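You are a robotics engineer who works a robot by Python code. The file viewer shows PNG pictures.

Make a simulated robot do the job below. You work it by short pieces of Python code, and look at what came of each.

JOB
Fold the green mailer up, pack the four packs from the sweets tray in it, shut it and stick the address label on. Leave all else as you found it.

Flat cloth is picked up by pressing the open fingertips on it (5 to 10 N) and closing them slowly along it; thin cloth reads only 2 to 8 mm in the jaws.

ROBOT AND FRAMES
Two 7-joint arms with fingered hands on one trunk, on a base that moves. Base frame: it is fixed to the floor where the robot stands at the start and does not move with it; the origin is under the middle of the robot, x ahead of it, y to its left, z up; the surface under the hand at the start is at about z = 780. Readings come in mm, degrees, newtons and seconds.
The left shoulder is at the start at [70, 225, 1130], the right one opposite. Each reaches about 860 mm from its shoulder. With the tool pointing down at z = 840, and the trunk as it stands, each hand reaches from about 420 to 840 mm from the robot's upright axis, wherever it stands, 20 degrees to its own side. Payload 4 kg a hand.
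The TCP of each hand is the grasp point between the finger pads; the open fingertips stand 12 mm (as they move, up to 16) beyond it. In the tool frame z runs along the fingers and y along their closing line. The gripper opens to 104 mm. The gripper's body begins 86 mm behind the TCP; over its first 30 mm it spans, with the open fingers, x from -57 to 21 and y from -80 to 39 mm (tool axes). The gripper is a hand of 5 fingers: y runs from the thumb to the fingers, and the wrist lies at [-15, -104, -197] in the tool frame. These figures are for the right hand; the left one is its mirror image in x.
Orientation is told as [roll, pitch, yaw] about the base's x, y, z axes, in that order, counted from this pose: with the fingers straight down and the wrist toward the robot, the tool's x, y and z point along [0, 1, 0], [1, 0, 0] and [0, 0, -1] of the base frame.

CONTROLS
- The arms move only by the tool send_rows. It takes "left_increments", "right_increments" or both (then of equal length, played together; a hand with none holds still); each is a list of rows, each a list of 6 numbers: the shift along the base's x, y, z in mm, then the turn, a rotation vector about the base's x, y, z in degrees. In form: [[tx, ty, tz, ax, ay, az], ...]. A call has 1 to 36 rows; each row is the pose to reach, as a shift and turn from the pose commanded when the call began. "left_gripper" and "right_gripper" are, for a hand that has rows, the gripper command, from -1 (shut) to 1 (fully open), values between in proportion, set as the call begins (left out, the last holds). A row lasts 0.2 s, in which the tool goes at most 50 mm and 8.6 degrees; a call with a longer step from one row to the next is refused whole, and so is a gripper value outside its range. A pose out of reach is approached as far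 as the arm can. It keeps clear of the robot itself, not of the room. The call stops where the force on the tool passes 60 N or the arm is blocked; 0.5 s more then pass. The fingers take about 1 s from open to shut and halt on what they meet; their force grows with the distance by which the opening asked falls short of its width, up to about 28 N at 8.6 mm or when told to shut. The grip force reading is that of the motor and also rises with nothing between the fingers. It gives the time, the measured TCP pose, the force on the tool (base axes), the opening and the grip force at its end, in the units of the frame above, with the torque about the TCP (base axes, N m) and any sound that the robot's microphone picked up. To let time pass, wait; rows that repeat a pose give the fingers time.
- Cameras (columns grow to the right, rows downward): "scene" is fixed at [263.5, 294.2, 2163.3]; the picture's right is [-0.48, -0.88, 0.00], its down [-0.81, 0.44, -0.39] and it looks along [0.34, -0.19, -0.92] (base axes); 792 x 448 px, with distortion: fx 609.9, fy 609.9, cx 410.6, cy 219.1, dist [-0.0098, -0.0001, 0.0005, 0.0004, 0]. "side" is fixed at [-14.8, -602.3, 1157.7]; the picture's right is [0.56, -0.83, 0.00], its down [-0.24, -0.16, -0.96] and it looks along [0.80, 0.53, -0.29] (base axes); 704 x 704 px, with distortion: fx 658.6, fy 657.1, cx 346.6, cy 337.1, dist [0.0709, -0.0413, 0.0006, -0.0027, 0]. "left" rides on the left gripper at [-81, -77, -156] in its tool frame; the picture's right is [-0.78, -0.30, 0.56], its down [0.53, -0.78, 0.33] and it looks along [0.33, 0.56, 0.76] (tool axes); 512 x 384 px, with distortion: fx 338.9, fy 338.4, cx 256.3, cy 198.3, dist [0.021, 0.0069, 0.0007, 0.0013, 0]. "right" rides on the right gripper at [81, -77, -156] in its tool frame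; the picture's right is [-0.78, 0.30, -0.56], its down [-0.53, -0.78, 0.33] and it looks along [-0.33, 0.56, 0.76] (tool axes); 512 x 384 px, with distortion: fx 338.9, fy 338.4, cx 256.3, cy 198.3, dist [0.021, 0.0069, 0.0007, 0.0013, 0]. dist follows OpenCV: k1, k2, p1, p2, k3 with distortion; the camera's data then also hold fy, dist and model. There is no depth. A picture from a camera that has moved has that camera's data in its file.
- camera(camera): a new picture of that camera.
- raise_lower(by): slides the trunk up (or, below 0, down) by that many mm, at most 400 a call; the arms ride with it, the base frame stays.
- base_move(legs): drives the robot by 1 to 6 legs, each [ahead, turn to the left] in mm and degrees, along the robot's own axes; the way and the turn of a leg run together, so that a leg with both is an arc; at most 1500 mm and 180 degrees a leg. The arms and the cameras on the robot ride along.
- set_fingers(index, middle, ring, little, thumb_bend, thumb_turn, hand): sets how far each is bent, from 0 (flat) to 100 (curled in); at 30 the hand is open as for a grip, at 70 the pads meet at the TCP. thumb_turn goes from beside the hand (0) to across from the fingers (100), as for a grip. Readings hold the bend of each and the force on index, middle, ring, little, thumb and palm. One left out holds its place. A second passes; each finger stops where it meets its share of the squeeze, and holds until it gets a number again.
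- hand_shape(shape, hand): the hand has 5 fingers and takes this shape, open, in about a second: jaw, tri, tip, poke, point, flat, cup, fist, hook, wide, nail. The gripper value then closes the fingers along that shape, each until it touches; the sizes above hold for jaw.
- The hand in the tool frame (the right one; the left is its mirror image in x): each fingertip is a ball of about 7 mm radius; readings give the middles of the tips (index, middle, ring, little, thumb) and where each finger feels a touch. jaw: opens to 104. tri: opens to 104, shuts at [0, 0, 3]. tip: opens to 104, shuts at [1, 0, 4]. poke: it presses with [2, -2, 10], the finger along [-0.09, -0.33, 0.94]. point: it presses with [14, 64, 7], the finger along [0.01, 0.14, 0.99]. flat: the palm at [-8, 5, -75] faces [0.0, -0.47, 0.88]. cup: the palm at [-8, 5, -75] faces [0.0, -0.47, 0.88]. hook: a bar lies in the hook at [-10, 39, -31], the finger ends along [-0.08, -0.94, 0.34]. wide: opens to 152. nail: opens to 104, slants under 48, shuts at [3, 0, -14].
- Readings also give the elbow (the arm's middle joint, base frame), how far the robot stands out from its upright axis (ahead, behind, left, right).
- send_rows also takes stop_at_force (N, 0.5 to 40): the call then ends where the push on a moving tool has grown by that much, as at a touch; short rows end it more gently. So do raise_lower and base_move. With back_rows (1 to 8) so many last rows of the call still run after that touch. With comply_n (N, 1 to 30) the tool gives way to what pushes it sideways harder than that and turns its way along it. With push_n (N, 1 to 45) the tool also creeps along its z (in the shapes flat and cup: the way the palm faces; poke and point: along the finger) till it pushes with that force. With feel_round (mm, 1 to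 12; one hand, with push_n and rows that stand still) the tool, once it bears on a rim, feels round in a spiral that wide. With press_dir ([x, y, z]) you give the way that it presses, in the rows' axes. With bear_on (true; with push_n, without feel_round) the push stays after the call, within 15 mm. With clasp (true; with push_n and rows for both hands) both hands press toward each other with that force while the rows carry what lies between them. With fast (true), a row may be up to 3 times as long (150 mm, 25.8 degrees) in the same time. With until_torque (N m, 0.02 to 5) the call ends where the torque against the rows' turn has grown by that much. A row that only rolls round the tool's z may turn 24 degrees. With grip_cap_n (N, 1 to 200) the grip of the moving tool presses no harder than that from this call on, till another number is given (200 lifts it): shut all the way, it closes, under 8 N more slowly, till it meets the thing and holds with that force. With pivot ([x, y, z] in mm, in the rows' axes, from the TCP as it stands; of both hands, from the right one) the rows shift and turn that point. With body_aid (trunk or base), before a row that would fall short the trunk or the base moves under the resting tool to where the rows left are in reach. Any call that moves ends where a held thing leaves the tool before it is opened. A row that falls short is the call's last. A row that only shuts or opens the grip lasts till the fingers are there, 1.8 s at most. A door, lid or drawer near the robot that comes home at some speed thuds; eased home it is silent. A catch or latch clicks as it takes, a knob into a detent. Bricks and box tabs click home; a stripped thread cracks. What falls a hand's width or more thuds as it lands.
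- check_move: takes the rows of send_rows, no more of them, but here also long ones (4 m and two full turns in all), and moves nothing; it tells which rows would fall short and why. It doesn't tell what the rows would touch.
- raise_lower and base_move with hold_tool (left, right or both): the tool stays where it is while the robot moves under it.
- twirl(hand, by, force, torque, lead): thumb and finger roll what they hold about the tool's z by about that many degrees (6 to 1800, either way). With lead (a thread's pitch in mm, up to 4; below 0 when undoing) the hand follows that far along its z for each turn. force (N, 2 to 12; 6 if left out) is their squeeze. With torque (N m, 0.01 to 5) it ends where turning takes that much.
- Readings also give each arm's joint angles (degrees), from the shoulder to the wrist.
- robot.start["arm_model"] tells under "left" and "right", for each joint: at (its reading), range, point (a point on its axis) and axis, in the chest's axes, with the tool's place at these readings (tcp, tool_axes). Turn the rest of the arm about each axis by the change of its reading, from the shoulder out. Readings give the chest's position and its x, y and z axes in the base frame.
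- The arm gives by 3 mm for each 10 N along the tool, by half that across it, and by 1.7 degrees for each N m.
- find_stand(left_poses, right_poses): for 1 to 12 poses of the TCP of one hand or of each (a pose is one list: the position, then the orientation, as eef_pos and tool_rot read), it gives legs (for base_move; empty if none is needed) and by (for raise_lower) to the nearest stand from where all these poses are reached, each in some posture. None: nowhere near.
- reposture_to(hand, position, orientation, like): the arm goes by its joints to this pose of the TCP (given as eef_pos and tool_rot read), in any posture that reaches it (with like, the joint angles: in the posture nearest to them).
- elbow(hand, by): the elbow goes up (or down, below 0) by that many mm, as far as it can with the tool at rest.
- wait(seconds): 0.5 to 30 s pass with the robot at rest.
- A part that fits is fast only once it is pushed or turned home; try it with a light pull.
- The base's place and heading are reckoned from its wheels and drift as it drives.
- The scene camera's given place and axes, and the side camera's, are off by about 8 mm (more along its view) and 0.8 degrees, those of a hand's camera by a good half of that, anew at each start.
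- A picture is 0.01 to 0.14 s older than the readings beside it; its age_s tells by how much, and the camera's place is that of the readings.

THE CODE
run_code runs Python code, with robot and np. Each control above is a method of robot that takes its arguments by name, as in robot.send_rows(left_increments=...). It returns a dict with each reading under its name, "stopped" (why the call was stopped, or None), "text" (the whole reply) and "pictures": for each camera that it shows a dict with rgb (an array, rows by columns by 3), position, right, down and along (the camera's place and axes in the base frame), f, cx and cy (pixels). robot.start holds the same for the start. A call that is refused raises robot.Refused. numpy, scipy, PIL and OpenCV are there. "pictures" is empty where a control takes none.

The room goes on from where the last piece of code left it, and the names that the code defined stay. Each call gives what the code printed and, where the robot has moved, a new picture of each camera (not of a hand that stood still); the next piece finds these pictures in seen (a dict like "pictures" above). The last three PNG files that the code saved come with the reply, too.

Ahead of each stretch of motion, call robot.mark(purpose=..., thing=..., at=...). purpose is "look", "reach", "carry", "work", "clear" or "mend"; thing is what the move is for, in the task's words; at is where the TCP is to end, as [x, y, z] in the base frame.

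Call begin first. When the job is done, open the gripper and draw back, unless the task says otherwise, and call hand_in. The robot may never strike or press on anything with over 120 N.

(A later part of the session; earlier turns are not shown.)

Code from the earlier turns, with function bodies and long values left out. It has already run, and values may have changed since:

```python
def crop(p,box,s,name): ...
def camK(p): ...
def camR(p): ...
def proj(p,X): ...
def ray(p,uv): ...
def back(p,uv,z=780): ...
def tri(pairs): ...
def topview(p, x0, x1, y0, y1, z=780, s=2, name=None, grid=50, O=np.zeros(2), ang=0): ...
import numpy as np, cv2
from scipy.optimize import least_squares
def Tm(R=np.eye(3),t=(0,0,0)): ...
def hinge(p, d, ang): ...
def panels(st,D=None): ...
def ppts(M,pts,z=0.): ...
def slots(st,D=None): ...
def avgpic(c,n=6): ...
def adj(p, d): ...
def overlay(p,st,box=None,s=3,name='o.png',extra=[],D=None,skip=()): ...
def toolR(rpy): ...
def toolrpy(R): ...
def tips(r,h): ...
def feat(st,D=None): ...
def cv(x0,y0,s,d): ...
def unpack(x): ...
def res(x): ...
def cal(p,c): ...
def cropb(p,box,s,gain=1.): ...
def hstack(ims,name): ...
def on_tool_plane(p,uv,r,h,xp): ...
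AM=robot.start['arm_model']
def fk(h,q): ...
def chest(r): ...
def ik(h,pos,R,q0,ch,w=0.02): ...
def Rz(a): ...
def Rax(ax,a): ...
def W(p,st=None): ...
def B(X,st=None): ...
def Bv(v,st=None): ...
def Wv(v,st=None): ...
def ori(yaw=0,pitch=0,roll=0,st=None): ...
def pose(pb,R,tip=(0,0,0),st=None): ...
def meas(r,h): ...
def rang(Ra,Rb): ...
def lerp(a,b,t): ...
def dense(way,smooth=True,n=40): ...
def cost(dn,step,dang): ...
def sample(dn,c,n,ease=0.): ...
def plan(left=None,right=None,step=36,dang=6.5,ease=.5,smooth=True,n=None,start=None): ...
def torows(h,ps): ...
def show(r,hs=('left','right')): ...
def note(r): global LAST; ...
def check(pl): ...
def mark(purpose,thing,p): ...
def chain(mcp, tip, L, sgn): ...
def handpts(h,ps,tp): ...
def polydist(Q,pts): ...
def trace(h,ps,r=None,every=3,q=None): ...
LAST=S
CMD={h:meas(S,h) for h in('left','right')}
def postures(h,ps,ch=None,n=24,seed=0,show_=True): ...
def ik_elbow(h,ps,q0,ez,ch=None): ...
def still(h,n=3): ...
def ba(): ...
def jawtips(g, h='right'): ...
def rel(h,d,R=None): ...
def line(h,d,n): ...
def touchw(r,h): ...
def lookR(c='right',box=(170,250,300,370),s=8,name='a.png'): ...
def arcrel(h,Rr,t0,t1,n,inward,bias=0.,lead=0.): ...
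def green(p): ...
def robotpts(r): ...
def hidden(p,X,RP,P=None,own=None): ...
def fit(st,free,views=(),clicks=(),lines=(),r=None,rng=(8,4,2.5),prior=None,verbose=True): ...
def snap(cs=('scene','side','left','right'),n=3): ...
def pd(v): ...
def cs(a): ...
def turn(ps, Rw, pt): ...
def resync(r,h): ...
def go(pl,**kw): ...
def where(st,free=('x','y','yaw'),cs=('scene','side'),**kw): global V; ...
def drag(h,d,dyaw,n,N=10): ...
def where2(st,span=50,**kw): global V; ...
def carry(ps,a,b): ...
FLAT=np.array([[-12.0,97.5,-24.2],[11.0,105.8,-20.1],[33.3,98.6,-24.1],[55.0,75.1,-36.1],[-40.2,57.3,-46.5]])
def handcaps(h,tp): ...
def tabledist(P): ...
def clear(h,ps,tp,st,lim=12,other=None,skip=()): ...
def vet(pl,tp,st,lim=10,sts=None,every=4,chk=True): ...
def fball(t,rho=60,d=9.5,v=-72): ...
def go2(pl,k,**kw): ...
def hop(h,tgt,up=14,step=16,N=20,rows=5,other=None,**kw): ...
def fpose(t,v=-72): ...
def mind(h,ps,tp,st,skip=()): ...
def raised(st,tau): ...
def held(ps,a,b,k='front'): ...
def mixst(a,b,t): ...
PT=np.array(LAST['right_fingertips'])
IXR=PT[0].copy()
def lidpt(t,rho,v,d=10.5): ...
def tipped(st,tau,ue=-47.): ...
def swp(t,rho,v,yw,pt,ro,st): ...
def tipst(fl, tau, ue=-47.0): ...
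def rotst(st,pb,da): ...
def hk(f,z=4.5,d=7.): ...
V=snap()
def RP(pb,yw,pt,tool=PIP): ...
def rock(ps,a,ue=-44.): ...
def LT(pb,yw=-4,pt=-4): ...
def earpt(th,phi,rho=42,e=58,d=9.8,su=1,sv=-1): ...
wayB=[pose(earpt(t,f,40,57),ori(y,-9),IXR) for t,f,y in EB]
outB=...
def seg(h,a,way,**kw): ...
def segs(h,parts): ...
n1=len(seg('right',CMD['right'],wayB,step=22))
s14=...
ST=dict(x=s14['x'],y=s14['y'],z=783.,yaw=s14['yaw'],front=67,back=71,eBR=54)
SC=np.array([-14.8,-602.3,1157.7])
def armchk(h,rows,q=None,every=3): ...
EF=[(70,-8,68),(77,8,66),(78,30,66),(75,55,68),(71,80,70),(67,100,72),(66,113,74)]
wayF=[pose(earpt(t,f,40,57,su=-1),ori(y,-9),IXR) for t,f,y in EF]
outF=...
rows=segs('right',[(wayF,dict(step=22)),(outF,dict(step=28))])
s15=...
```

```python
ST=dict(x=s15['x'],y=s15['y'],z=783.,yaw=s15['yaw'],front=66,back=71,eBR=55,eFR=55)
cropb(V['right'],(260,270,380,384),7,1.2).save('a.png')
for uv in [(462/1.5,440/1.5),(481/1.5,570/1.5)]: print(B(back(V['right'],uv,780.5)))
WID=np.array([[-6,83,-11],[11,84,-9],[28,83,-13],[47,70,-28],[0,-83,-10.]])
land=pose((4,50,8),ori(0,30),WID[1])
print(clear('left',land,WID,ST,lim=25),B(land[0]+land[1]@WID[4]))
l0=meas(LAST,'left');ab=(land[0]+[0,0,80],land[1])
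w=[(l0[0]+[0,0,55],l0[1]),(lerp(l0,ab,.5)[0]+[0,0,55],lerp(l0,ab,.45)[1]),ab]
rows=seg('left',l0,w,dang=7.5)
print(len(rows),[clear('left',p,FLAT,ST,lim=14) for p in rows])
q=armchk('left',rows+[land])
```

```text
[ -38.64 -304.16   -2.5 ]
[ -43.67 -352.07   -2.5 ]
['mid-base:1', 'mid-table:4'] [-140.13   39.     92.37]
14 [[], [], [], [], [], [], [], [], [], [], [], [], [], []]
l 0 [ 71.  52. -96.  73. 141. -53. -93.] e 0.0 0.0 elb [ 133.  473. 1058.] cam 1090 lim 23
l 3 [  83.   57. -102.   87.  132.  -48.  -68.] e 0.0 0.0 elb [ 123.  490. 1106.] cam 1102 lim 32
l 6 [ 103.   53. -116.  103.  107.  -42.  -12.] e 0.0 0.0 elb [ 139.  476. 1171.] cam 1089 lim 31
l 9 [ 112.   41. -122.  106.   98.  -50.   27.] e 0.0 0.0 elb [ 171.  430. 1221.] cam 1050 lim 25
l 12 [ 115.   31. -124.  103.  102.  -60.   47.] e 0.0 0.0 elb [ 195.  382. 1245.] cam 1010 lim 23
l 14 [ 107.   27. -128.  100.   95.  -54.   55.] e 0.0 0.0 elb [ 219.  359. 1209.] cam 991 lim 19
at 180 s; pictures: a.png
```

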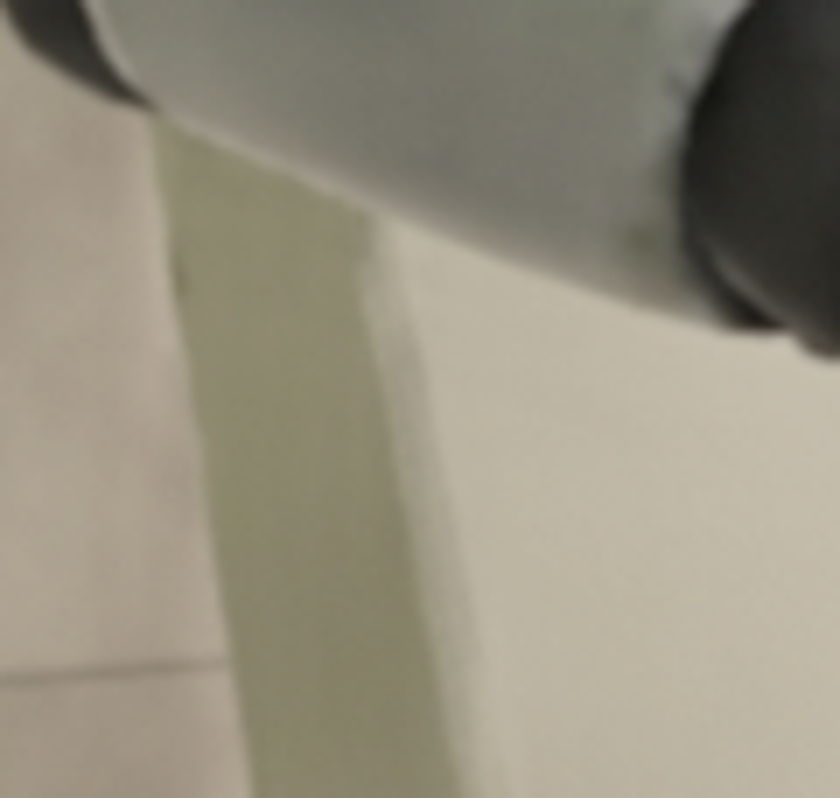

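```python
for uv in [(311.7,310),(325,382.9)]: print(B(back(V['right'],uv,778.5)))
mark('reach','mailer right side flap',CMD['right'][0])
r=robot.elbow(hand='right',by=-120);note(r);show(r,('right',))
resync(r,'left')
l0=CMD['left'];m0=meas(LAST,'left')
w=[(m0[0]+[0,0,55],l0[1]),(lerp(m0,ab,.5)[0]+[0,0,55],lerp(l0,ab,.45)[1]),ab]
mark('reach','mailer front wall (hold it upright)',land[0])
r=go(plan(left=w,dang=7.5))
r=robot.hand_shape(shape='wide',hand='left');note(r)
print(r['left_fingertips'],r['left_bend'])
```

```text
[ -36.39 -313.93   -4.5 ]
[ -38.57 -353.8    -4.5 ]
t 182.7 stopped: None ['left_touch: [[-12.1, 95.3, -20.3], [10.7, 106.1, -16.8], -, -, -]']
  right tcp [ -89.  -293.2    7.3] rpy [  0.1 -10.1  66. ] err [0.5 0.2 0.1] 0.2 F [-0.1  0.2 -0.3] ff [0.0, 0.0, 0.0, 0.0, 0.1, 0.0] gap 47.2
    ix [ -63.  -205.7   47.1] mid [ -87.3 -313.4   63.2] th [ -98.4 -257.7   49.7] q [ -8.  62. -15. 130.  64. -45. -15.] elb [ -73. -517.  969.]
t 185.9 stopped: None []
  left tcp [-76.2  45.2 110.4] rpy [-0.7 30.8  0.1] err [ -2.9   6.2 -11.8] 1.1 F [-0.5 -0.6  0.5] ff [0.1, 0.1, 0.0, 0.0, 0.1, 0.1] gap 95.9
    ix [18.  33.6 81.8] mid [25.5 57.1 73.3] th [ -2.8   6.6 122.5] q [ 113.   31. -124.  103.  101.  -62.   51.] elb [ 203.  378. 1236.]
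  resynced left
[[-6.1, 83.6, -15.2], [10.9, 83.3, -12.8], [27.9, 83.5, -15.5], [46.9, 78.5, -38.0], [-12.3, -74.5, -9.0]] [14.0, 16.0, 13.0, 0.0, 1.0, 76.0]
at 187 s; pictures: scene, left, side
```

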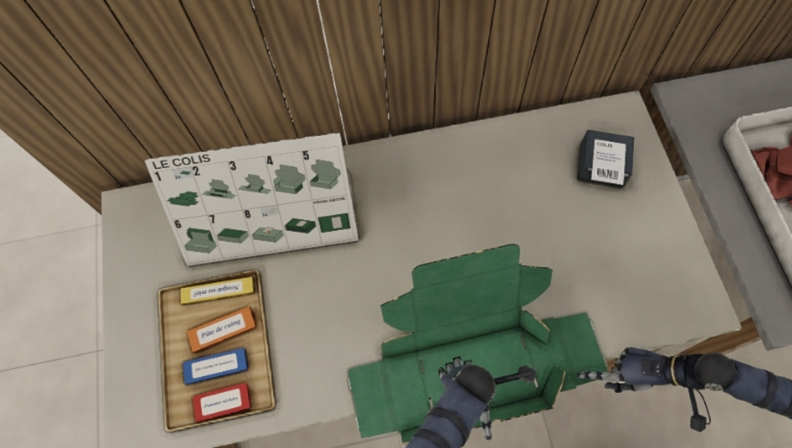

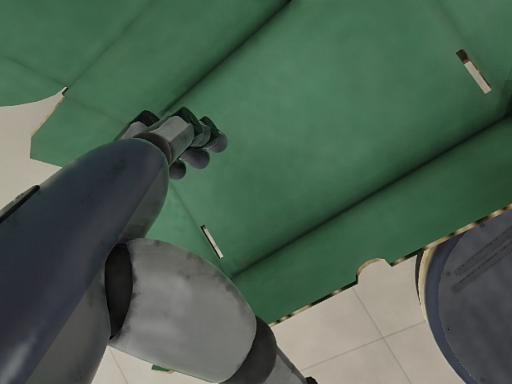

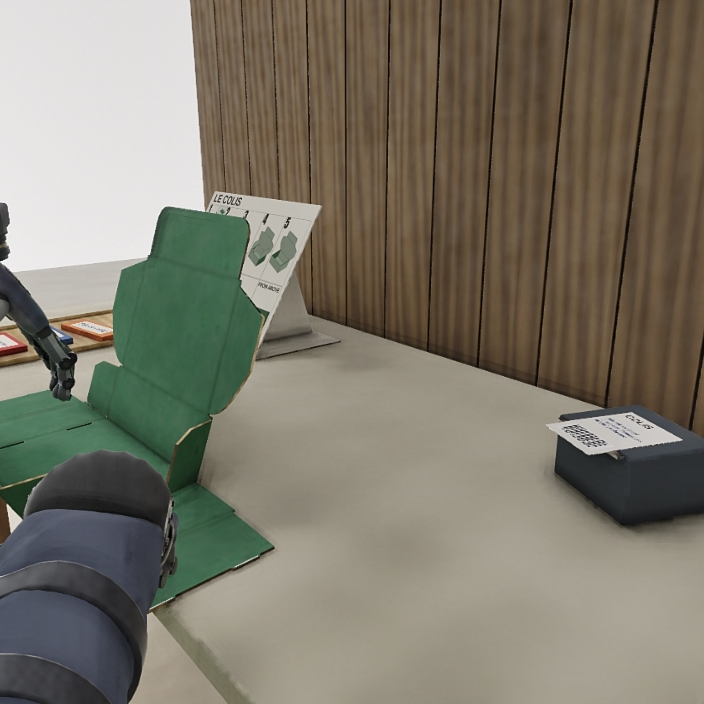

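```python
s16=where(ST,free=('x','y','yaw','back','front','eBR','eFR'),cs=('scene','side','left','right'),rng=(14,8,4,2.5));print(B([s16['x'],s16['y'],783]))
overlay(V['scene'],s16,(330,200,660,448),3,'a.png');
EDGE=[W((-37,-320,0)),W((-37,-320,0))+Rz(-15.75)@np.array([0,600.,0])]
ST=dict(x=s16['x'],y=s16['y'],z=783.,yaw=s16['yaw'],front=66,back=71,eBR=55,eFR=55)
print([B(e) for e in EDGE],tabledist(np.array([W((-50,-280,-10))])))
WID=np.array([[-6.1,83.6,-15.2],[10.9,83.3,-12.8],[27.9,83.5,-15.5],[46.9,78.5,-38.0],[0,-83,-10.]])
for yw,pt,pb in [(50,-25,(-56,-260,-27)),(45,-30,(-55,-258,-24)),(40,-35,(-54,-256,-22)),(55,-25,(-57,-260,-27))]:
    ps=pose(pb,ori(yw,pt),IXR)
    print((yw,pt),clear('right',ps,PT,ST,lim=16));armchk('right',[lerp(CMD['right'],ps,t) for t in (.25,.5,.75,1)],every=9)
```

```text
fit n 304 med 0.81 {'x': (400.1, 0.2), 'y': (63.6, 0.2), 'yaw': (-14.4, 0.1), 'back': (71.1, 0.1), 'front': (-35.2, 0.3), 'eBR': (58.8, 1.8), 'eFR': (55.0, 60.0)}
[-0.64  4.83  0.  ]
[array([ -34.98, -324.98,    0.  ]), array([-20.95, 274.85,   0.  ])] [13.22]
(50, -25) ['ixP-iR:-2', 'ix-table:13']
r 0 [-18.  60. -11. 129.  60. -36. -16.] e 0.0 0.0 elb [-104. -509.  966.] cam 231 lim 15
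r 3 [-31.  53. -14. 118.  57.  -8. -23.] e 0.0 0.0 elb [-157. -487.  951.] cam 277 lim 26
(45, -30) ['ixP-iR:-1', 'ix-table:12']
r 0 [-20.  58. -10. 129.  58. -35. -15.] e 0.0 0.0 elb [-111. -504.  960.] cam 241 lim 15
r 3 [-34.  46. -13. 117.  51.  -3. -22.] e 0.0 0.0 elb [-182. -460.  928.] cam 318 lim 27
(40, -35) ['ixM-iR:1', 'ix-table:11']
r 0 [-21.  56.  -9. 130.  55. -35. -14.] e 0.0 0.0 elb [-118. -498.  952.] cam 252 lim 14
r 3 [-35.  39. -13. 115.  45.   2. -21.] e 0.0 0.0 elb [-201. -429.  908.] cam 357 lim 29
(55, -25) ['ixP-iR:-2', 'palm-table:10']
r 0 [-17.  61. -12. 128.  63. -36. -18.] e 0.0 0.0 elb [ -99. -512.  971.] cam 223 lim 16
r 3 [-30.  52. -11. 115.  90. -14. -57.] e 0.0 0.0 elb [-155. -484.  945.] cam 280 lim 29
at 187 s; pictures: a.png
```

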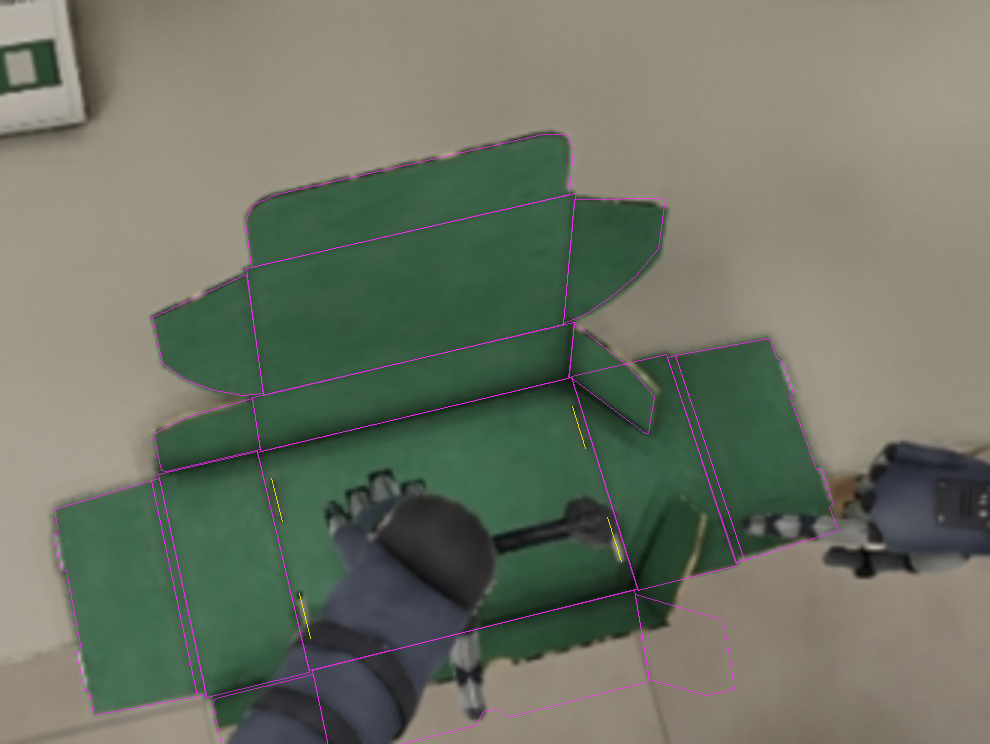

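```python
for f0 in (45,55,62):
    s_=fit(dict(ST,front=f0),['front'],[V['scene'],V['left'],V['right']],rng=(8,4,2.5))
overlay(V['scene'],s_,(330,200,660,448),3,'a.png');hstack([overlay(V['left'],s_,None,1.5,None),overlay(V['right'],s_,None,1.5,None)],'c.png')
```

```text
fit n 181 med 0.81 {'front': (54.4, 0.8)}
fit n 207 med 0.69 {'front': (64.3, 0.1)}
fit n 207 med 0.69 {'front': (64.3, 0.1)}
at 187 s; pictures: a.png, c.png
```

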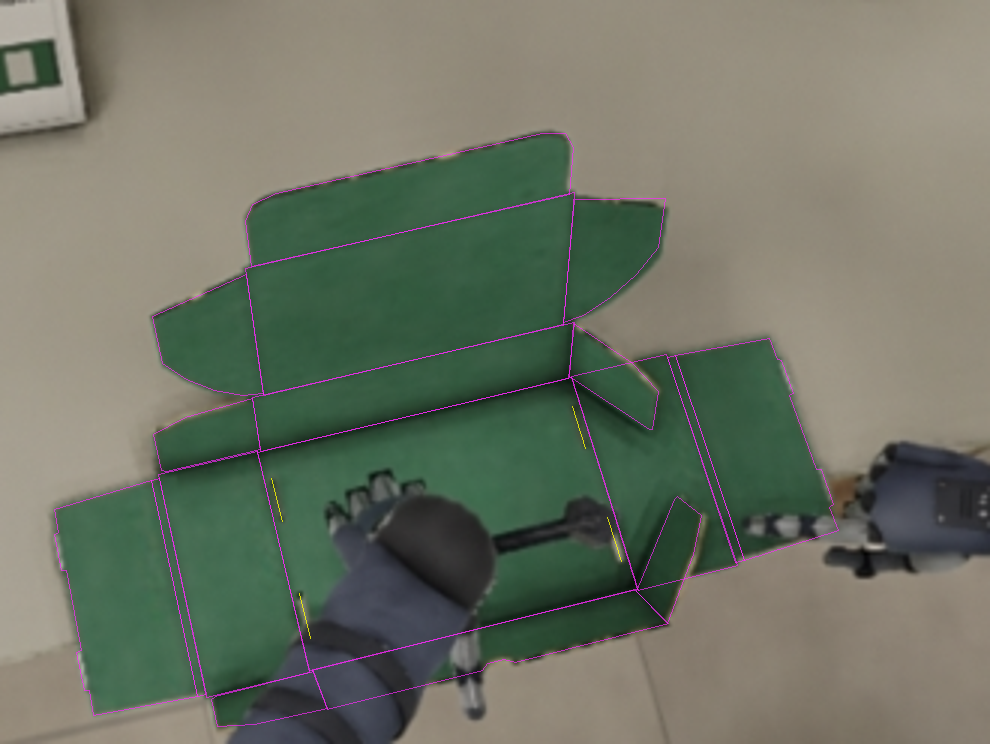

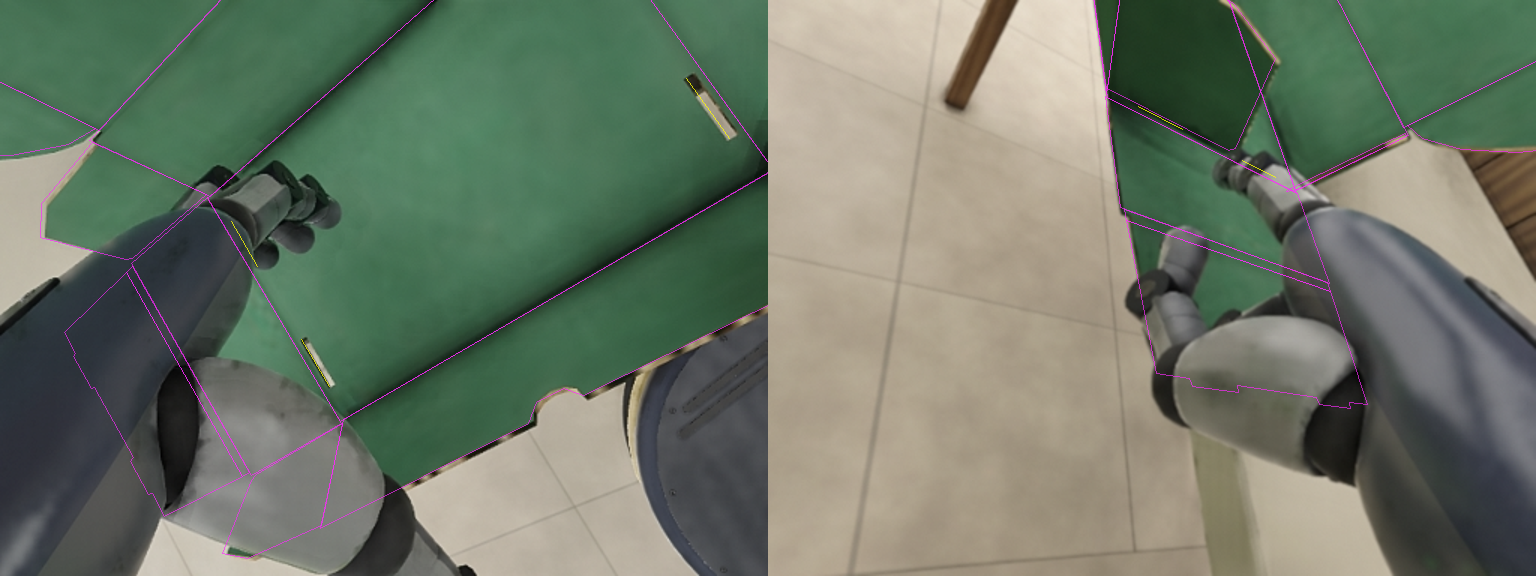

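```python
ST['front']=64
for g in (.1,.2,.3,.4): print(g,jawtips(g,'right')[[1,4]])
GR=.2;JR=jawtips(GR,'right')
def sidept(u,s,psi,d,off=9.8,sv=-1,rho=None):
    # point off the outer face of the inner panel, d from the strip's root; s outer wall angle, psi panel direction
    c,sn=cs(s);h=np.array([125+76.8*c,76.8*sn]);c2,s2_=cs(psi)
    p=h+d*np.array([c2,s2_])+off*np.array([s2_,-c2]);return np.array([u,sv*p[0],p[1]])
def sst(s,psi,**k):
    t=min(psi-s,90);return dict(ST,front=88,sR=s,tR=t,iR=psi-s-t,eFR=max(55,min(90,s+5)),eBR=max(55,min(90,s+5)),**k)
# (u,s,psi,d,off,yaw,pitch)
K=[(-54,0,0,48,26,35,-58),(-52,12,12,48,22,38,-57),(-48,28,28,48,16,44,-54),(-42,45,45,50,11,52,-50),(-34,62,62,53,9.8,62,-47),(-26,78,78,55,9.8,72,-45),(-18,91,91,56,9.8,80,-44),(-12,91,115,56,9.8,86,-44),(-8,91,140,56,9.8,90,-42),(-6,91,162,56,9.8,90,-35),(-5,91,182,55,9.8,90,-26)]
def kp(k,J=JR,sv=-1): return pose(sidept(*k[:5],sv=sv),ori(k[5],k[6]),J[1])
q=armchk('right',[lerp(CMD['right'],kp(K[0]),t) for t in np.linspace(.1,1,10)],every=3)
for k in K:
    ps=kp(k);print(k[1:3],sidept(*k[:5]).round(),'T',B(ps[0]+ps[1]@JR[4]).round(),clear('right',ps,JR,sst(k[1],k[2]),lim=12))
rows=seg('right',kp(K[0]),[kp(k) for k in K[1:]],step=22,dang=6);print(len(rows));q=armchk('right',rows,q=q,every=2)
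```

```text
0.1 [[-11.1   35.35   7.1 ]
 [  0.25 -36.     4.7 ]]
0.2 [[-11.08  37.97   7.1 ]
 [  0.26 -38.56   4.64]]
0.3 [[-11.06  40.58   7.02]
 [  0.26 -41.11   4.51]]
0.4 [[-11.03  43.2    6.87]
 [  0.27 -43.67   4.32]]
r 0 [-16.  60. -11. 131.  59. -39. -14.] e 0.0 0.0 elb [ -96. -508.  963.] cam 231 lim 13
r 3 [-28.  48.  -8. 129.  49. -20. -19.] e 0.0 0.0 elb [-157. -470.  928.] cam 301 lim 15
r 6 [-32.  41. -15. 121.  45.   4. -23.] e 0.0 0.0 elb [-186. -436.  906.] cam 347 lim 23
r 9 [-29.  33. -24. 108.  39.  29. -22.] e 0.0 0.0 elb [-187. -399.  877.] cam 387 lim 36
(0, 0) [ -54. -250.  -26.] T [ -95. -265.  -90.] ['midM-iR:-9', 'ring-table:3']
(12, 12) [ -52. -252.    4.] T [ -93. -270.  -58.] ['ringM-iR:-9', 'ring-table:5']
(28, 28) [ -48. -243.   44.] T [ -90. -267.  -16.] ['ixM-iR:-9']
(45, 45) [ -42. -222.   82.] T [ -82. -256.   25.] ['ixM-iR:-9']
(62, 62) [ -34. -195.  110.] T [ -69. -237.   56.] ['ixM-iR:-7']
(78, 78) [ -26. -162.  127.] T [ -54. -212.   75.] ['ix-iR:-5']
(91, 91) [ -18. -132.  133.] T [ -39. -186.   82.] ['ix-iR:-2']
(91, 115) [ -12. -109.  132.] T [ -27. -165.   80.] ['ix-iR:-0']
(91, 140) [ -8. -87. 120.] T [ -19. -146.   71.] ['th-sR:12', 'mid-iR:0']
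(91, 162) [ -6. -73. 103.] T [ -17. -138.   62.] ['th-eFR:5', 'th-sR:4', 'mid-iR:0']
(91, 182) [ -5. -68.  85.] T [ -16. -138.   53.] ['th-eFR:6', 'th-sR:4', 'mid-iR:0']
17
r 0 [-29.  35. -23. 111.  40.  27. -22.] e 0.0 0.0 elb [-188. -407.  883.] cam 379 lim 33
r 2 [-31.  39. -19. 117.  42.  21. -21.] e 0.0 0.0 elb [-185. -427.  898.] cam 357 lim 27
r 4 [-29.  45. -16. 125.  46.  10. -18.] e 0.0 0.0 elb [-170. -453.  915.] cam 324 lim 19
r 6 [-20.  54. -17. 130.  51.   1. -12.] e 0.0 0.0 elb [-119. -490.  940.] cam 266 lim 14
r 8 [ 21.  70. -53. 127.  51.   4.   5.] e 0.0 0.0 elb [ -12. -530. 1017.] cam 158 lim 17
r 10 [  70.   65. -100.  117.   29.   14.   38.] e 0.0 0.0 elb [  80. -515. 1076.] cam 152 lim 27
r 12 [  82.   53. -111.  106.   22.   22.   49.] e 0.0 0.0 elb [ 139. -479. 1094.] cam 207 lim 36
r 14 [  91.   47. -120.  105.   20.   17.   56.] e 0.0 0.0 elb [ 170. -454. 1126.] cam 239 lim 27
r 16 [  98.   42. -128.  105.   20.   13.   61.] e 0.0 0.0 elb [ 187. -433. 1157.] cam 263 lim 19
at 187 s; pictures: none, as the robot has not moved
```

```python
k0=kp((-58,0,0,46,37,35,-58))
print(clear('right',k0,JR,ST,lim=14))
pre=(k0[0]+Wv([-38,-27,0]),k0[1])
r0=CMD['right']
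wR=[(r0[0]+Wv([-22,-30,28]),lerp(r0,pre,.12)[1]),pose((-112,-285,35),lerp(r0,pre,.6)[1],JR[1]),pre]
land=pose((6,52,8),ori(0,25),WID[1])
wL=[(land[0]+[0,0,30],land[1]),(land[0]+[0,0,4],land[1])]
plR=seg('right',r0,wR,step=34,dang=6.5);plL=seg('left',CMD['left'],wL,n=len(plR))
print(len(plR))
for i,p in enumerate(plR): print(i,clear('right',p,PT,ST,lim=14) if i<7 else '',clear('right',p,JR,ST,lim=14))
print(clear('left',plL[-1],WID,ST,lim=20))
q=armchk('right',plR+[k0])
print(robot.check_move(right_increments=torows('right',plR+[k0]+[kp(k) for k in K[2:]]))['text'][:600])
```

```text
['ringP-iR:-9', 'ring-table:7']
11
0 [] ['mid-iR:12']
1 [] []
2 [] []
3 [] []
4 [] []
5 [] []
6 [] []
7  []
8  []
9  []
10  []
['mid-base:5', 'mid-table:8']
r 0 [-17.  66.  -8. 133.  66. -41. -14.] e 0.0 0.0 elb [ -91. -525.  994.] cam 197 lim 11
r 3 [-47.  53.  14. 140.  64. -27. -26.] e 0.0 0.0 elb [-198. -491.  984.] cam 276 lim 4
r 6 [-52.  46.  -2. 135.  58.   5. -35.] e 0.0 0.0 elb [-236. -463.  975.] cam 319 lim 9
r 9 [-38.  41. -24. 114.  44.  33. -27.] e 0.0 0.0 elb [-209. -437.  920.] cam 349 lim 28
r 11 [-27.  35. -27. 106.  43.  32. -25.] e 0.0 0.0 elb [-178. -406.  878.] cam 379 lim 38
every row is in reach
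right fingertips at the last pose, as now bent (base frame): [[365.0, 43.0, 920.0], [360.0, -66.0, 906.0], [374.0, -74.0, 909.0], [384.0, -79.0, 912.0], [340.0, -11.0, 905.0]]
at 187 s; pictures: scene, side
```

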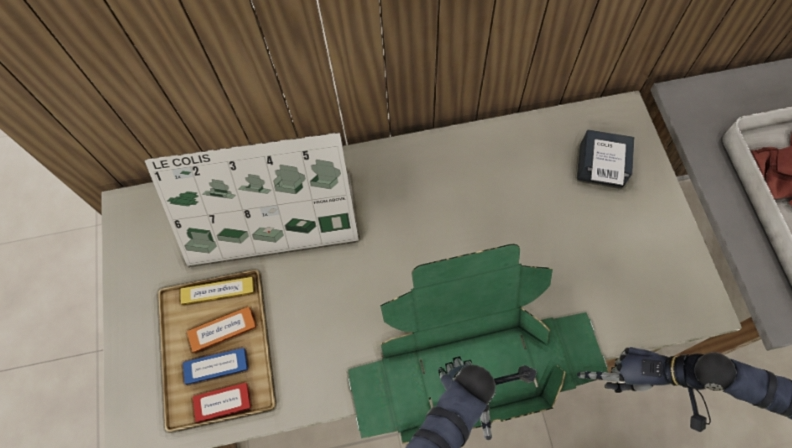

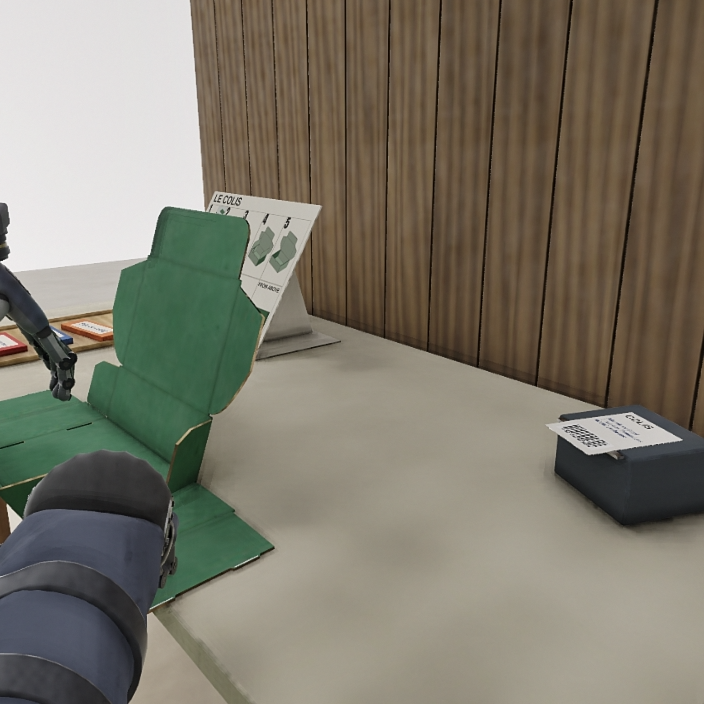

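```python
pre=(pre[0]+[0,0,-7],pre[1]);wR[-1]=pre
plR=seg('right',r0,wR,step=34,dang=6.5);plL=seg('left',CMD['left'],wL,n=len(plR))
mark('reach','mailer right side flap',pre[0])
r=go(dict(left=plL,right=plR),right_gripper=GR)
print(r['left_fingertips'],r['right_fingertips'],r['right_shape'])
p,R=CMD['left']
mark('work','mailer front wall (hold it upright)',land[0])
r=go({'left':[(p-[0,0,4],R)]+[(p-[0,0,6],R)]*4},push_n=16,press_dir=[0,0,-1],bear_on=True)
resync(r,'left')
```

```text
t 190.4 stopped: None []
  left tcp [-76.3  40.6  35.9] rpy [ 0.  24.9 -0.1] err [-1.4 -0.5  0.3] 0.1 F [0.1 0.1 1.2] ff [0.0, 0.0, 0.0, 0.0, 0.1, 0.0] gap 151.8
    ix [ 5.9 34.4 14.5] mid [ 4.6 51.4 12.4] th [-145.1   41.4   84.4] q [ 105.   32. -126.  106.   83.  -54.   61.] elb [ 213.  382. 1195.]
  right tcp [-126.  -278.4  -72.2] rpy [  0.  -58.2  35.4] err [-2.2  2.3  0.2] 0.5 F [-0.7 -0.3 -0.6] ff [0.0, 0.0, 0.0, 0.0, 0.1, 0.0] gap 62.4
    ix [-110.8 -260.7  -42.1] mid [-100.6 -274.   -42.8] th [-140.4 -289.1 -107.3] q [-33.  38. -28. 107.  41.  39. -23.] elb [-199. -423.  900.]
  resynced right
[[-6.1, 83.6, -15.2], [10.9, 83.3, -12.8], [27.5, 84.1, -17.4], [45.7, 78.4, -37.7], [0.6, -82.8, -15.0]] [[5.7, 37.5, 3.4], [-11.1, 37.3, 4.3], [-26.5, 38.1, 0.8], [-43.6, 40.8, -12.2], [-0.3, -39.3, 3.3]] jaw
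t 191.9 stopped: None ['left_touch: [-, [8.7, 84.3, -5.2], -, -, -]']
  left tcp [-73.8  40.1  26.4] rpy [ 0.3 22.4  0.1] err [0.1 0.1 4.7] 2.1 F [-5.1  0.5 17.9] ff [0.0, 17.2, 0.1, 0.0, 0.0, 0.0] gap 151.9
    ix [ 9.3 34.   8.6] mid [ 6.7 50.9  7.7] th [-144.7   40.4   71.8] q [ 104.   32. -126.  107.   78.  -52.   65.] elb [ 216.  387. 1192.]
at 192 s; pictures: scene, right, left, side
```

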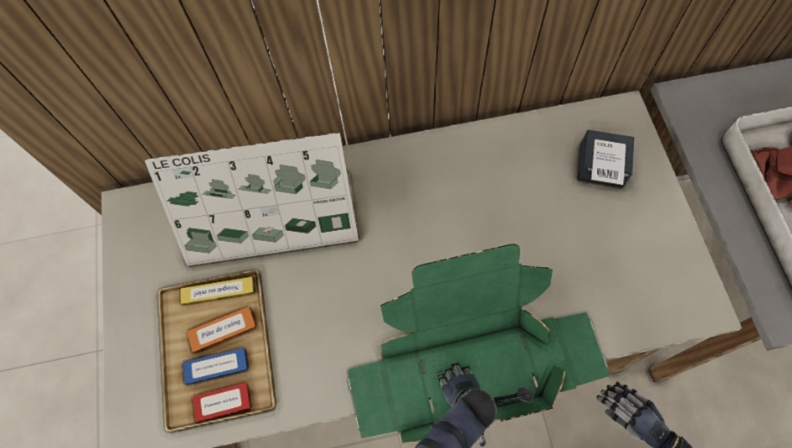

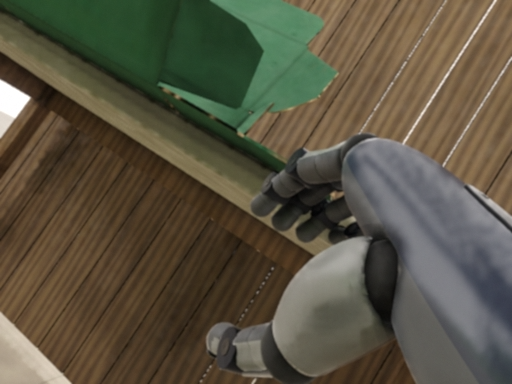

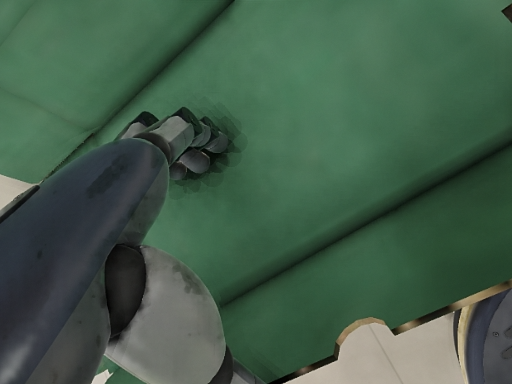

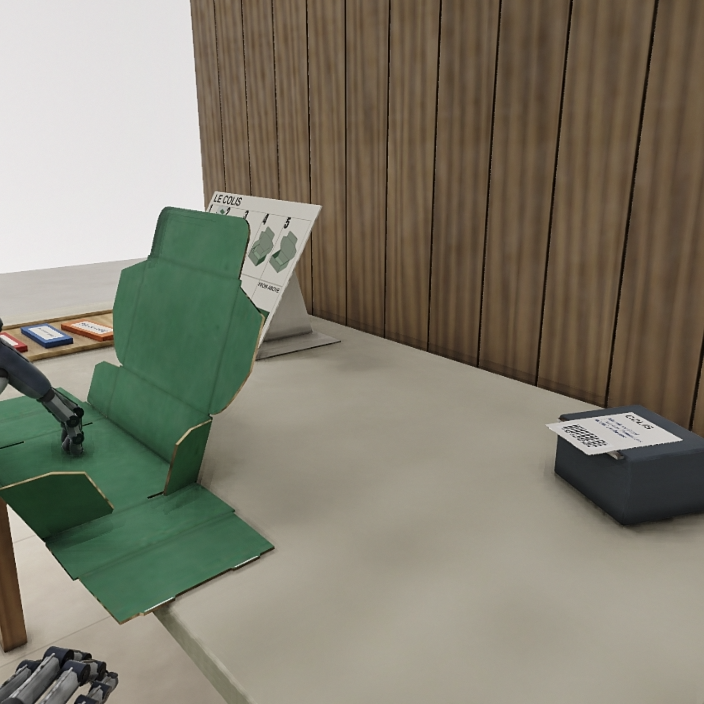

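```python
r=robot.set_fingers(hand='left',thumb_bend=49);note(r);show(r,('left',));print(r['left_bend'],r['left_fingertips'],[l for l in r['text'].split('\n') if 'press' in l])
s17=where(dict(ST,front=84),free=('x','y','yaw','front','back'),cs=('scene','side','left','right'),rng=(14,8,4,2.5))
overlay(V['side'],s17,(0,350,350,704),2.5,'a.png');
```

```text
t 193.2 stopped: None ['left_touch: [-, [8.3, 84.8, -5.5], -, -, [11.4, -25.9, -41.2]]']
  left tcp [-73.8  40.3  26.4] rpy [ 0.4 22.7  0.2] err [0.1 0.3 4.7] 1.9 F [-5.2  0.8 17.2] ff [0.0, 16.1, 0.0, 0.0, 0.9, 0.0] gap 117.3
    ix [ 9.2 34.4  8.1] mid [ 6.6 51.3  7.2] th [-115.4   61.2   43.2] q [ 104.   32. -126.  107.   79.  -52.   65.] elb [ 215.  386. 1189.]
[14.0, 17.0, 13.0, 0.0, 17.0, 100.0] [[-6.1, 83.6, -15.2], [10.8, 81.6, -13.3], [27.5, 84.1, -17.4], [45.7, 78.4, -37.7], [21.1, -44.8, 0.7]] []
fit n 357 med 0.88 {'x': (401.1, 0.2), 'y': (63.3, 0.2), 'yaw': (-14.4, 0.0), 'front': (68.9, 0.5), 'back': (70.5, 0.1)}
at 193 s; pictures: scene, left, side, a.png
```

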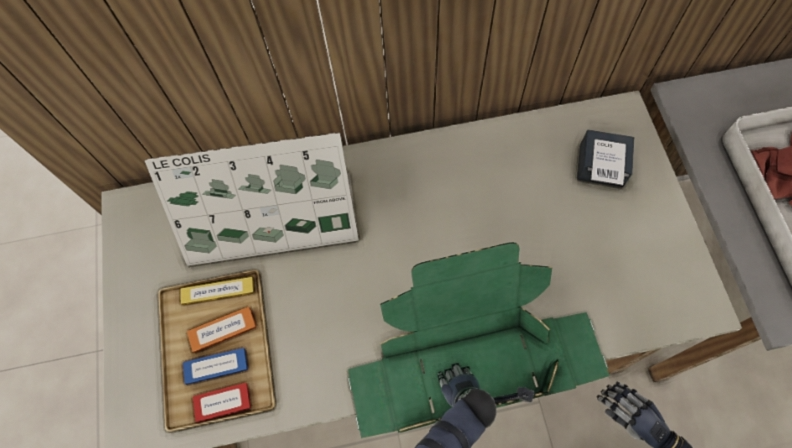

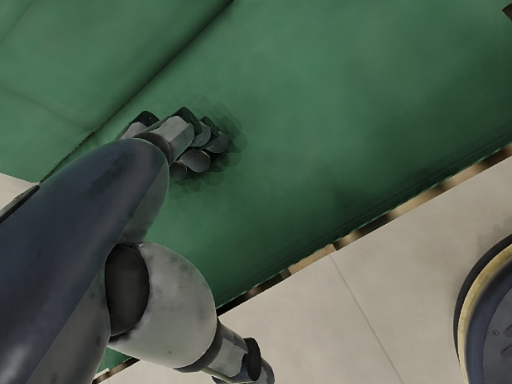

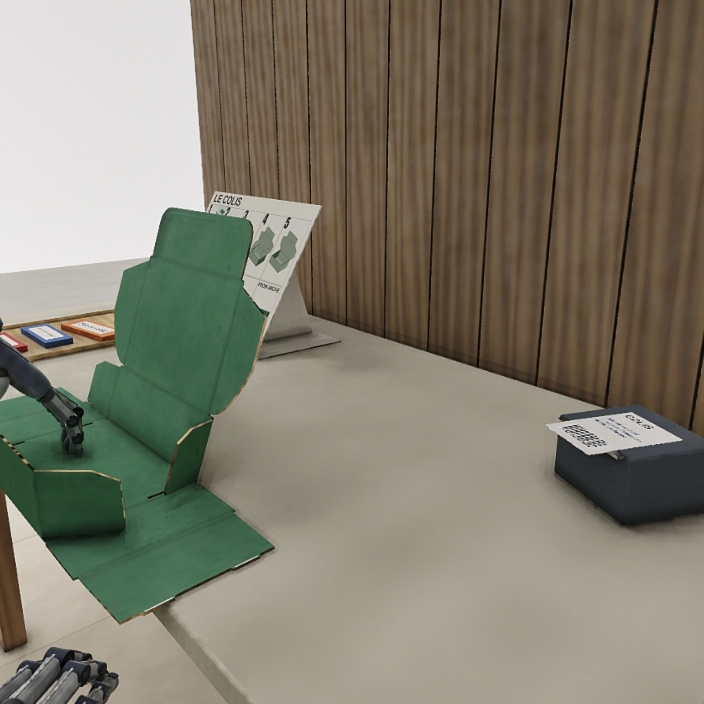

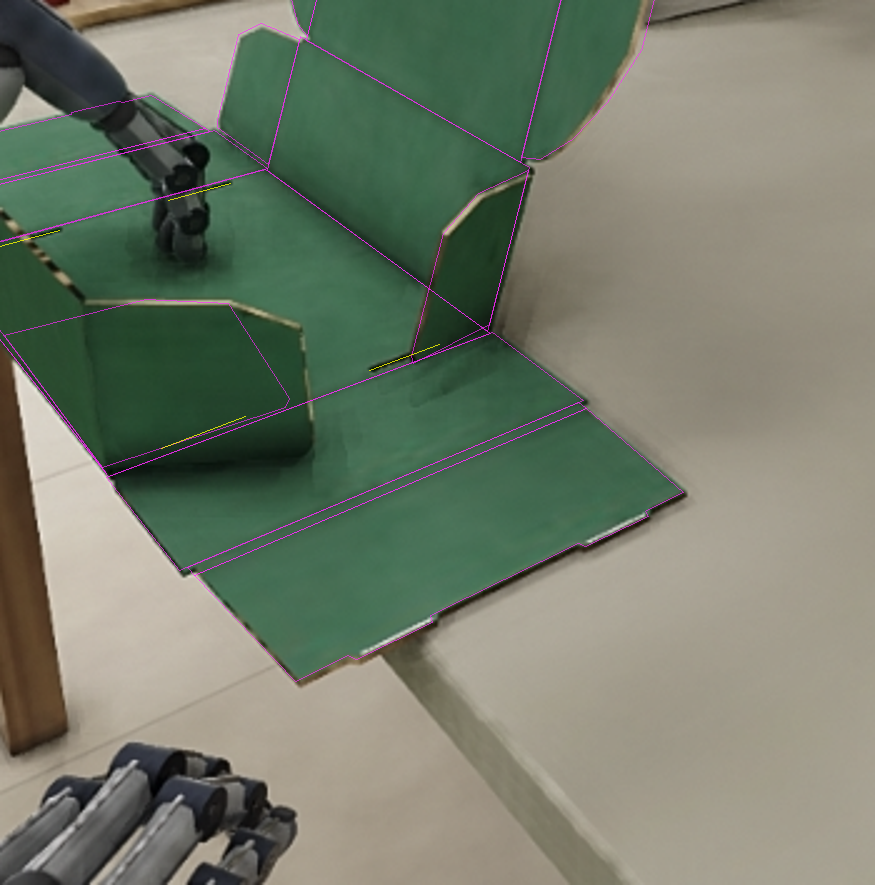

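```python
ST=dict(ST,x=s17['x'],y=s17['y'],yaw=s17['yaw'])
s17=fit(dict(ST,front=89),['front','eFR'],[V['scene'],V['side'],V['right']],rng=(6,4,2.5))
overlay(V['side'],s17,(0,350,350,704),2.5,'a.png');hstack([overlay(V['left'],s17,None,1.5,None),overlay(V['right'],s17,None,1.5,None)],'c.png');print(LAST['text'])
```

```text
fit n 335 med 0.84 {'front': (-17.0, 0.2), 'eFR': (35.9, 20.7)}
clock: 193.2
left_eef_pos: [338.7, 121.0, 809.4]
left_tool_rot: [0.4, 22.7, -14.2]
left_contact_force: [-4.8, 2.1, 17.2]
left_mean force: [-5.48, 1.7, 18.05]
left_torque: [-0.13, -1.21, 0.14]
left_finger_gap: 117.3
left_grasp_force: 8.6
left_shape: fingers
left_bend: [14.0, 17.0, 13.0, 0.0, 17.0, 100.0]
left_finger forces: [0.0, 16.1, 0.0, 0.0, 0.9, 0.0]
left_fingertips: [[-6.1, 83.6, -15.2], [10.8, 81.6, -13.3], [27.5, 84.1, -17.4], [45.7, 78.4, -37.7], [21.1, -44.8, 0.7]]
left_touch: [-, [8.3, 84.8, -5.5], -, -, [11.4, -25.9, -41.2]]
left_joint angles: [103.7, 31.7, -126.1, 106.9, 78.6, -52.4, 64.6]
left_elbow: [215.2, 386.1, 1188.6]
right_eef_pos: [207.4, -175.4, 710.4]
right_tool_rot: [0.0, -58.3, 21.0]
right_contact_force: [-0.6, -1.1, -0.9]
right_mean force: [0.11, 0.05, -0.13]
right_torque: [0.03, 0.05, 0.01]
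right_finger_gap: 62.4
right_grasp_force: 0.0
right_shape: jaw
right_bend: [46.0, 46.0, 46.0, 46.0, 46.0, 99.0]
right_finger forces: [0.1, 0.0, 0.0, 0.0, 0.0, 0.0]
right_fingertips: [[5.7, 37.5, 3.4], [-11.1, 37.3, 4.3], [-26.5, 38.1, 0.8], [-43.6, 40.8, -12.2], [-0.3, -39.3, 3.3]]
right_joint angles: [-33.2, 38.5, -27.9, 106.6, 41.0, 39.4, -23.3]
right_elbow: [-196.8, -425.2, 902.8]
trunk travel left (down, up): [-627.0, 313.0]
robot x, y, heading: [-137.0, -0.7, -0.2]
stands out: [583.0, 270.0, 461.0, 504.0]
chest position: [-141.9, 0.6, 1131.3]
chest axes: [[1.0, 0.0002, 0.0025], [-0.0002, 1.0, 0.0004], [-0.0025, -0.0004, 1.0]]
at 193 s; pictures: a.png, c.png
```

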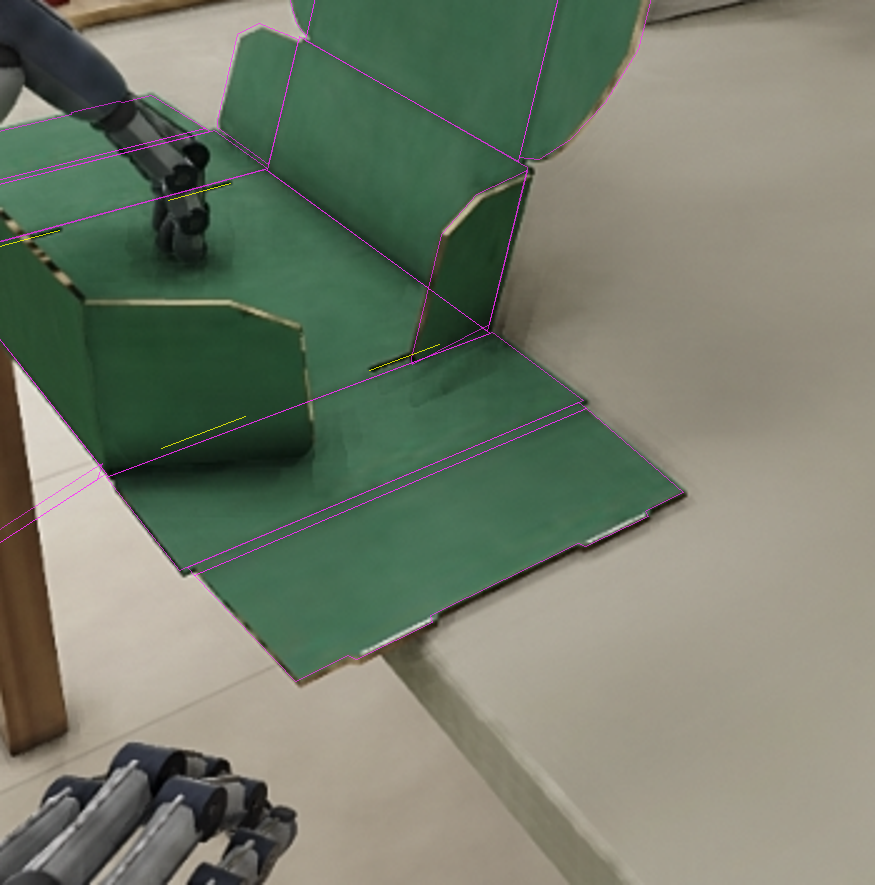

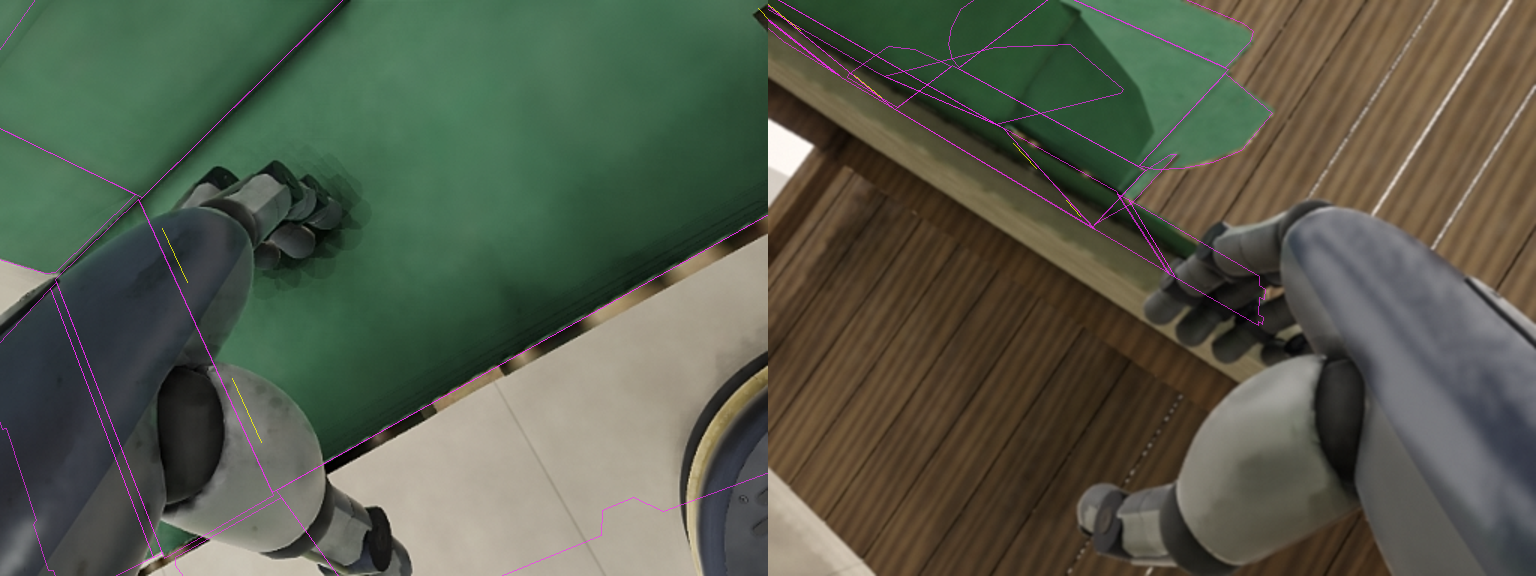

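```python
def cfit(st,free,clicks,V_=None):
    V_=V_ or V
    def f(x):
        s=dict(st,**dict(zip(free,x)));F=feat(s)
        return np.concatenate([proj(V_[c],np.array([F[k]]))[0]-np.array(uv) for c,k,uv in clicks])
    so=least_squares(f,[st.get(k,0) for k in free]);s=dict(st,**dict(zip(free,so.x)))
    print({k:round(s[k],1) for k in free},'res',so.fun.round(1));return s
cz=lambda x,y,box,s:(box[0]+x/s-.5,box[1]+y/s-.5)
bx=(0,350)
s17=cfit(dict(ST,front=88),['front','eFR'],[('side','front6',cz(85,302,bx,2.5)),('side','eFR3',cz(301,328,bx,2.5)),('side','eFR4',cz(231,302,bx,2.5))])
overlay(V['side'],s17,(0,350,350,704),2.5,'a.png');
```

```text
{'front': np.float64(90.8), 'eFR': np.float64(54.1)} res [ 0.1 -2.8 -0.   0.1 -0.8 -0.6]
at 193 s; pictures: a.png
```

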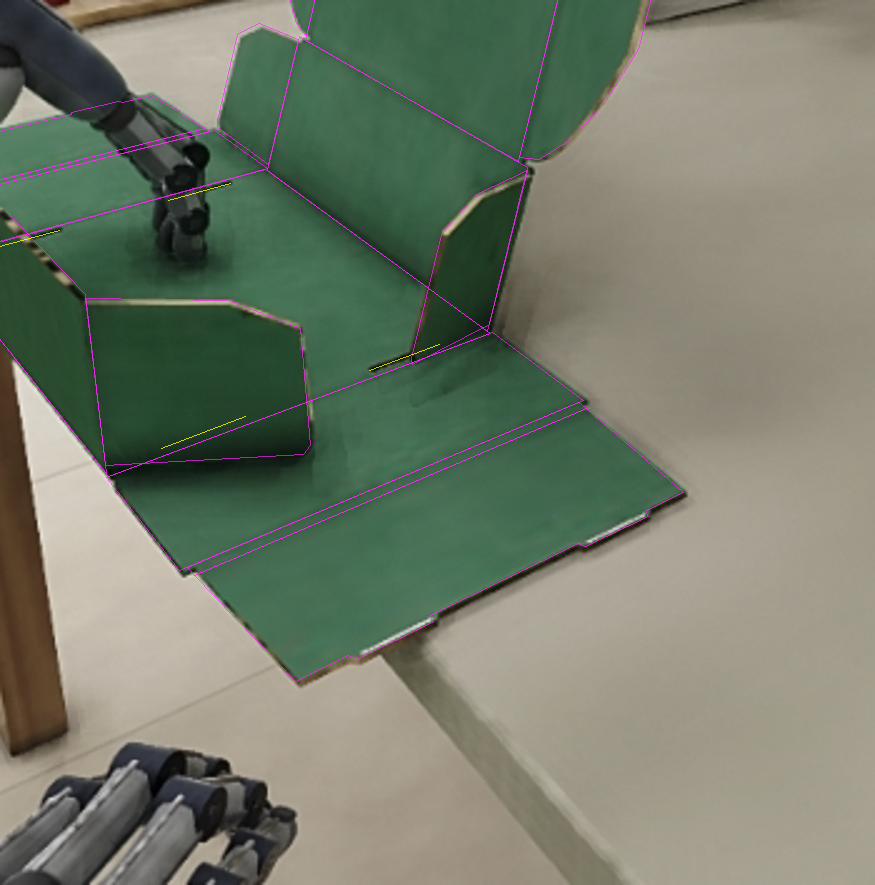

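```python
ST['front']=88
JR=np.array(LAST['right_fingertips'])
for u,d,off in [(-100,72,44),(-80,58,45),(-68,52,46),(-60,47,47),(-58,46,50)]:
    ps=kp((u,0,0,d,off,35,-58),JR);print((u,d,off),clear('right',ps,JR,ST,lim=12))
K=[(-60,0,0,47,47,35,-58),(-58,8,8,47,34,37,-57),(-54,20,20,47,24,41,-55),(-48,34,34,48,17,47,-52),(-40,48,48,50,13,54,-49),(-30,63,63,53,11,62,-46),(-20,78,78,55,10,71,-44),(-12,91,91,56,9.8,79,-43)]
for k in K:
    ps=kp(k,JR);best=None
    for s_ in range(0,100,2):
        c=[x for x in clear('right',ps,JR,sst(s_,s_),lim=1) if 'iR' in x or 'sR' in x or 'tR' in x]
        if c: best=(s_,c)
    print(k[1],best,[x for x in clear('right',ps,JR,sst(k[1],k[1]),lim=12) if 'table' in x])
```

```text
(-100, 72, 44) []
(-80, 58, 45) ['ringM-iR:9']
(-68, 52, 46) ['ringP-iR:-1']
(-60, 47, 47) ['ringP-iR:-2', 'lit-table:6']
(-58, 46, 50) ['ringP-iR:1', 'lit-table:4']
0 (0, ['ringP-iR:-2']) ['lit-table:6']
8 (12, ['midP-iR:-3']) ['lit-table:3']
20 (26, ['midP-iR:-3']) []
34 (42, ['ixP-iR:1']) []
48 (54, ['ixP-iR:-1']) []
63 (66, ['ixM-iR:-1']) []
78 (80, ['ix-iR:-0']) []
91 (92, ['ix-iR:-0']) []
at 193 s; pictures: none, as the robot has not moved
```

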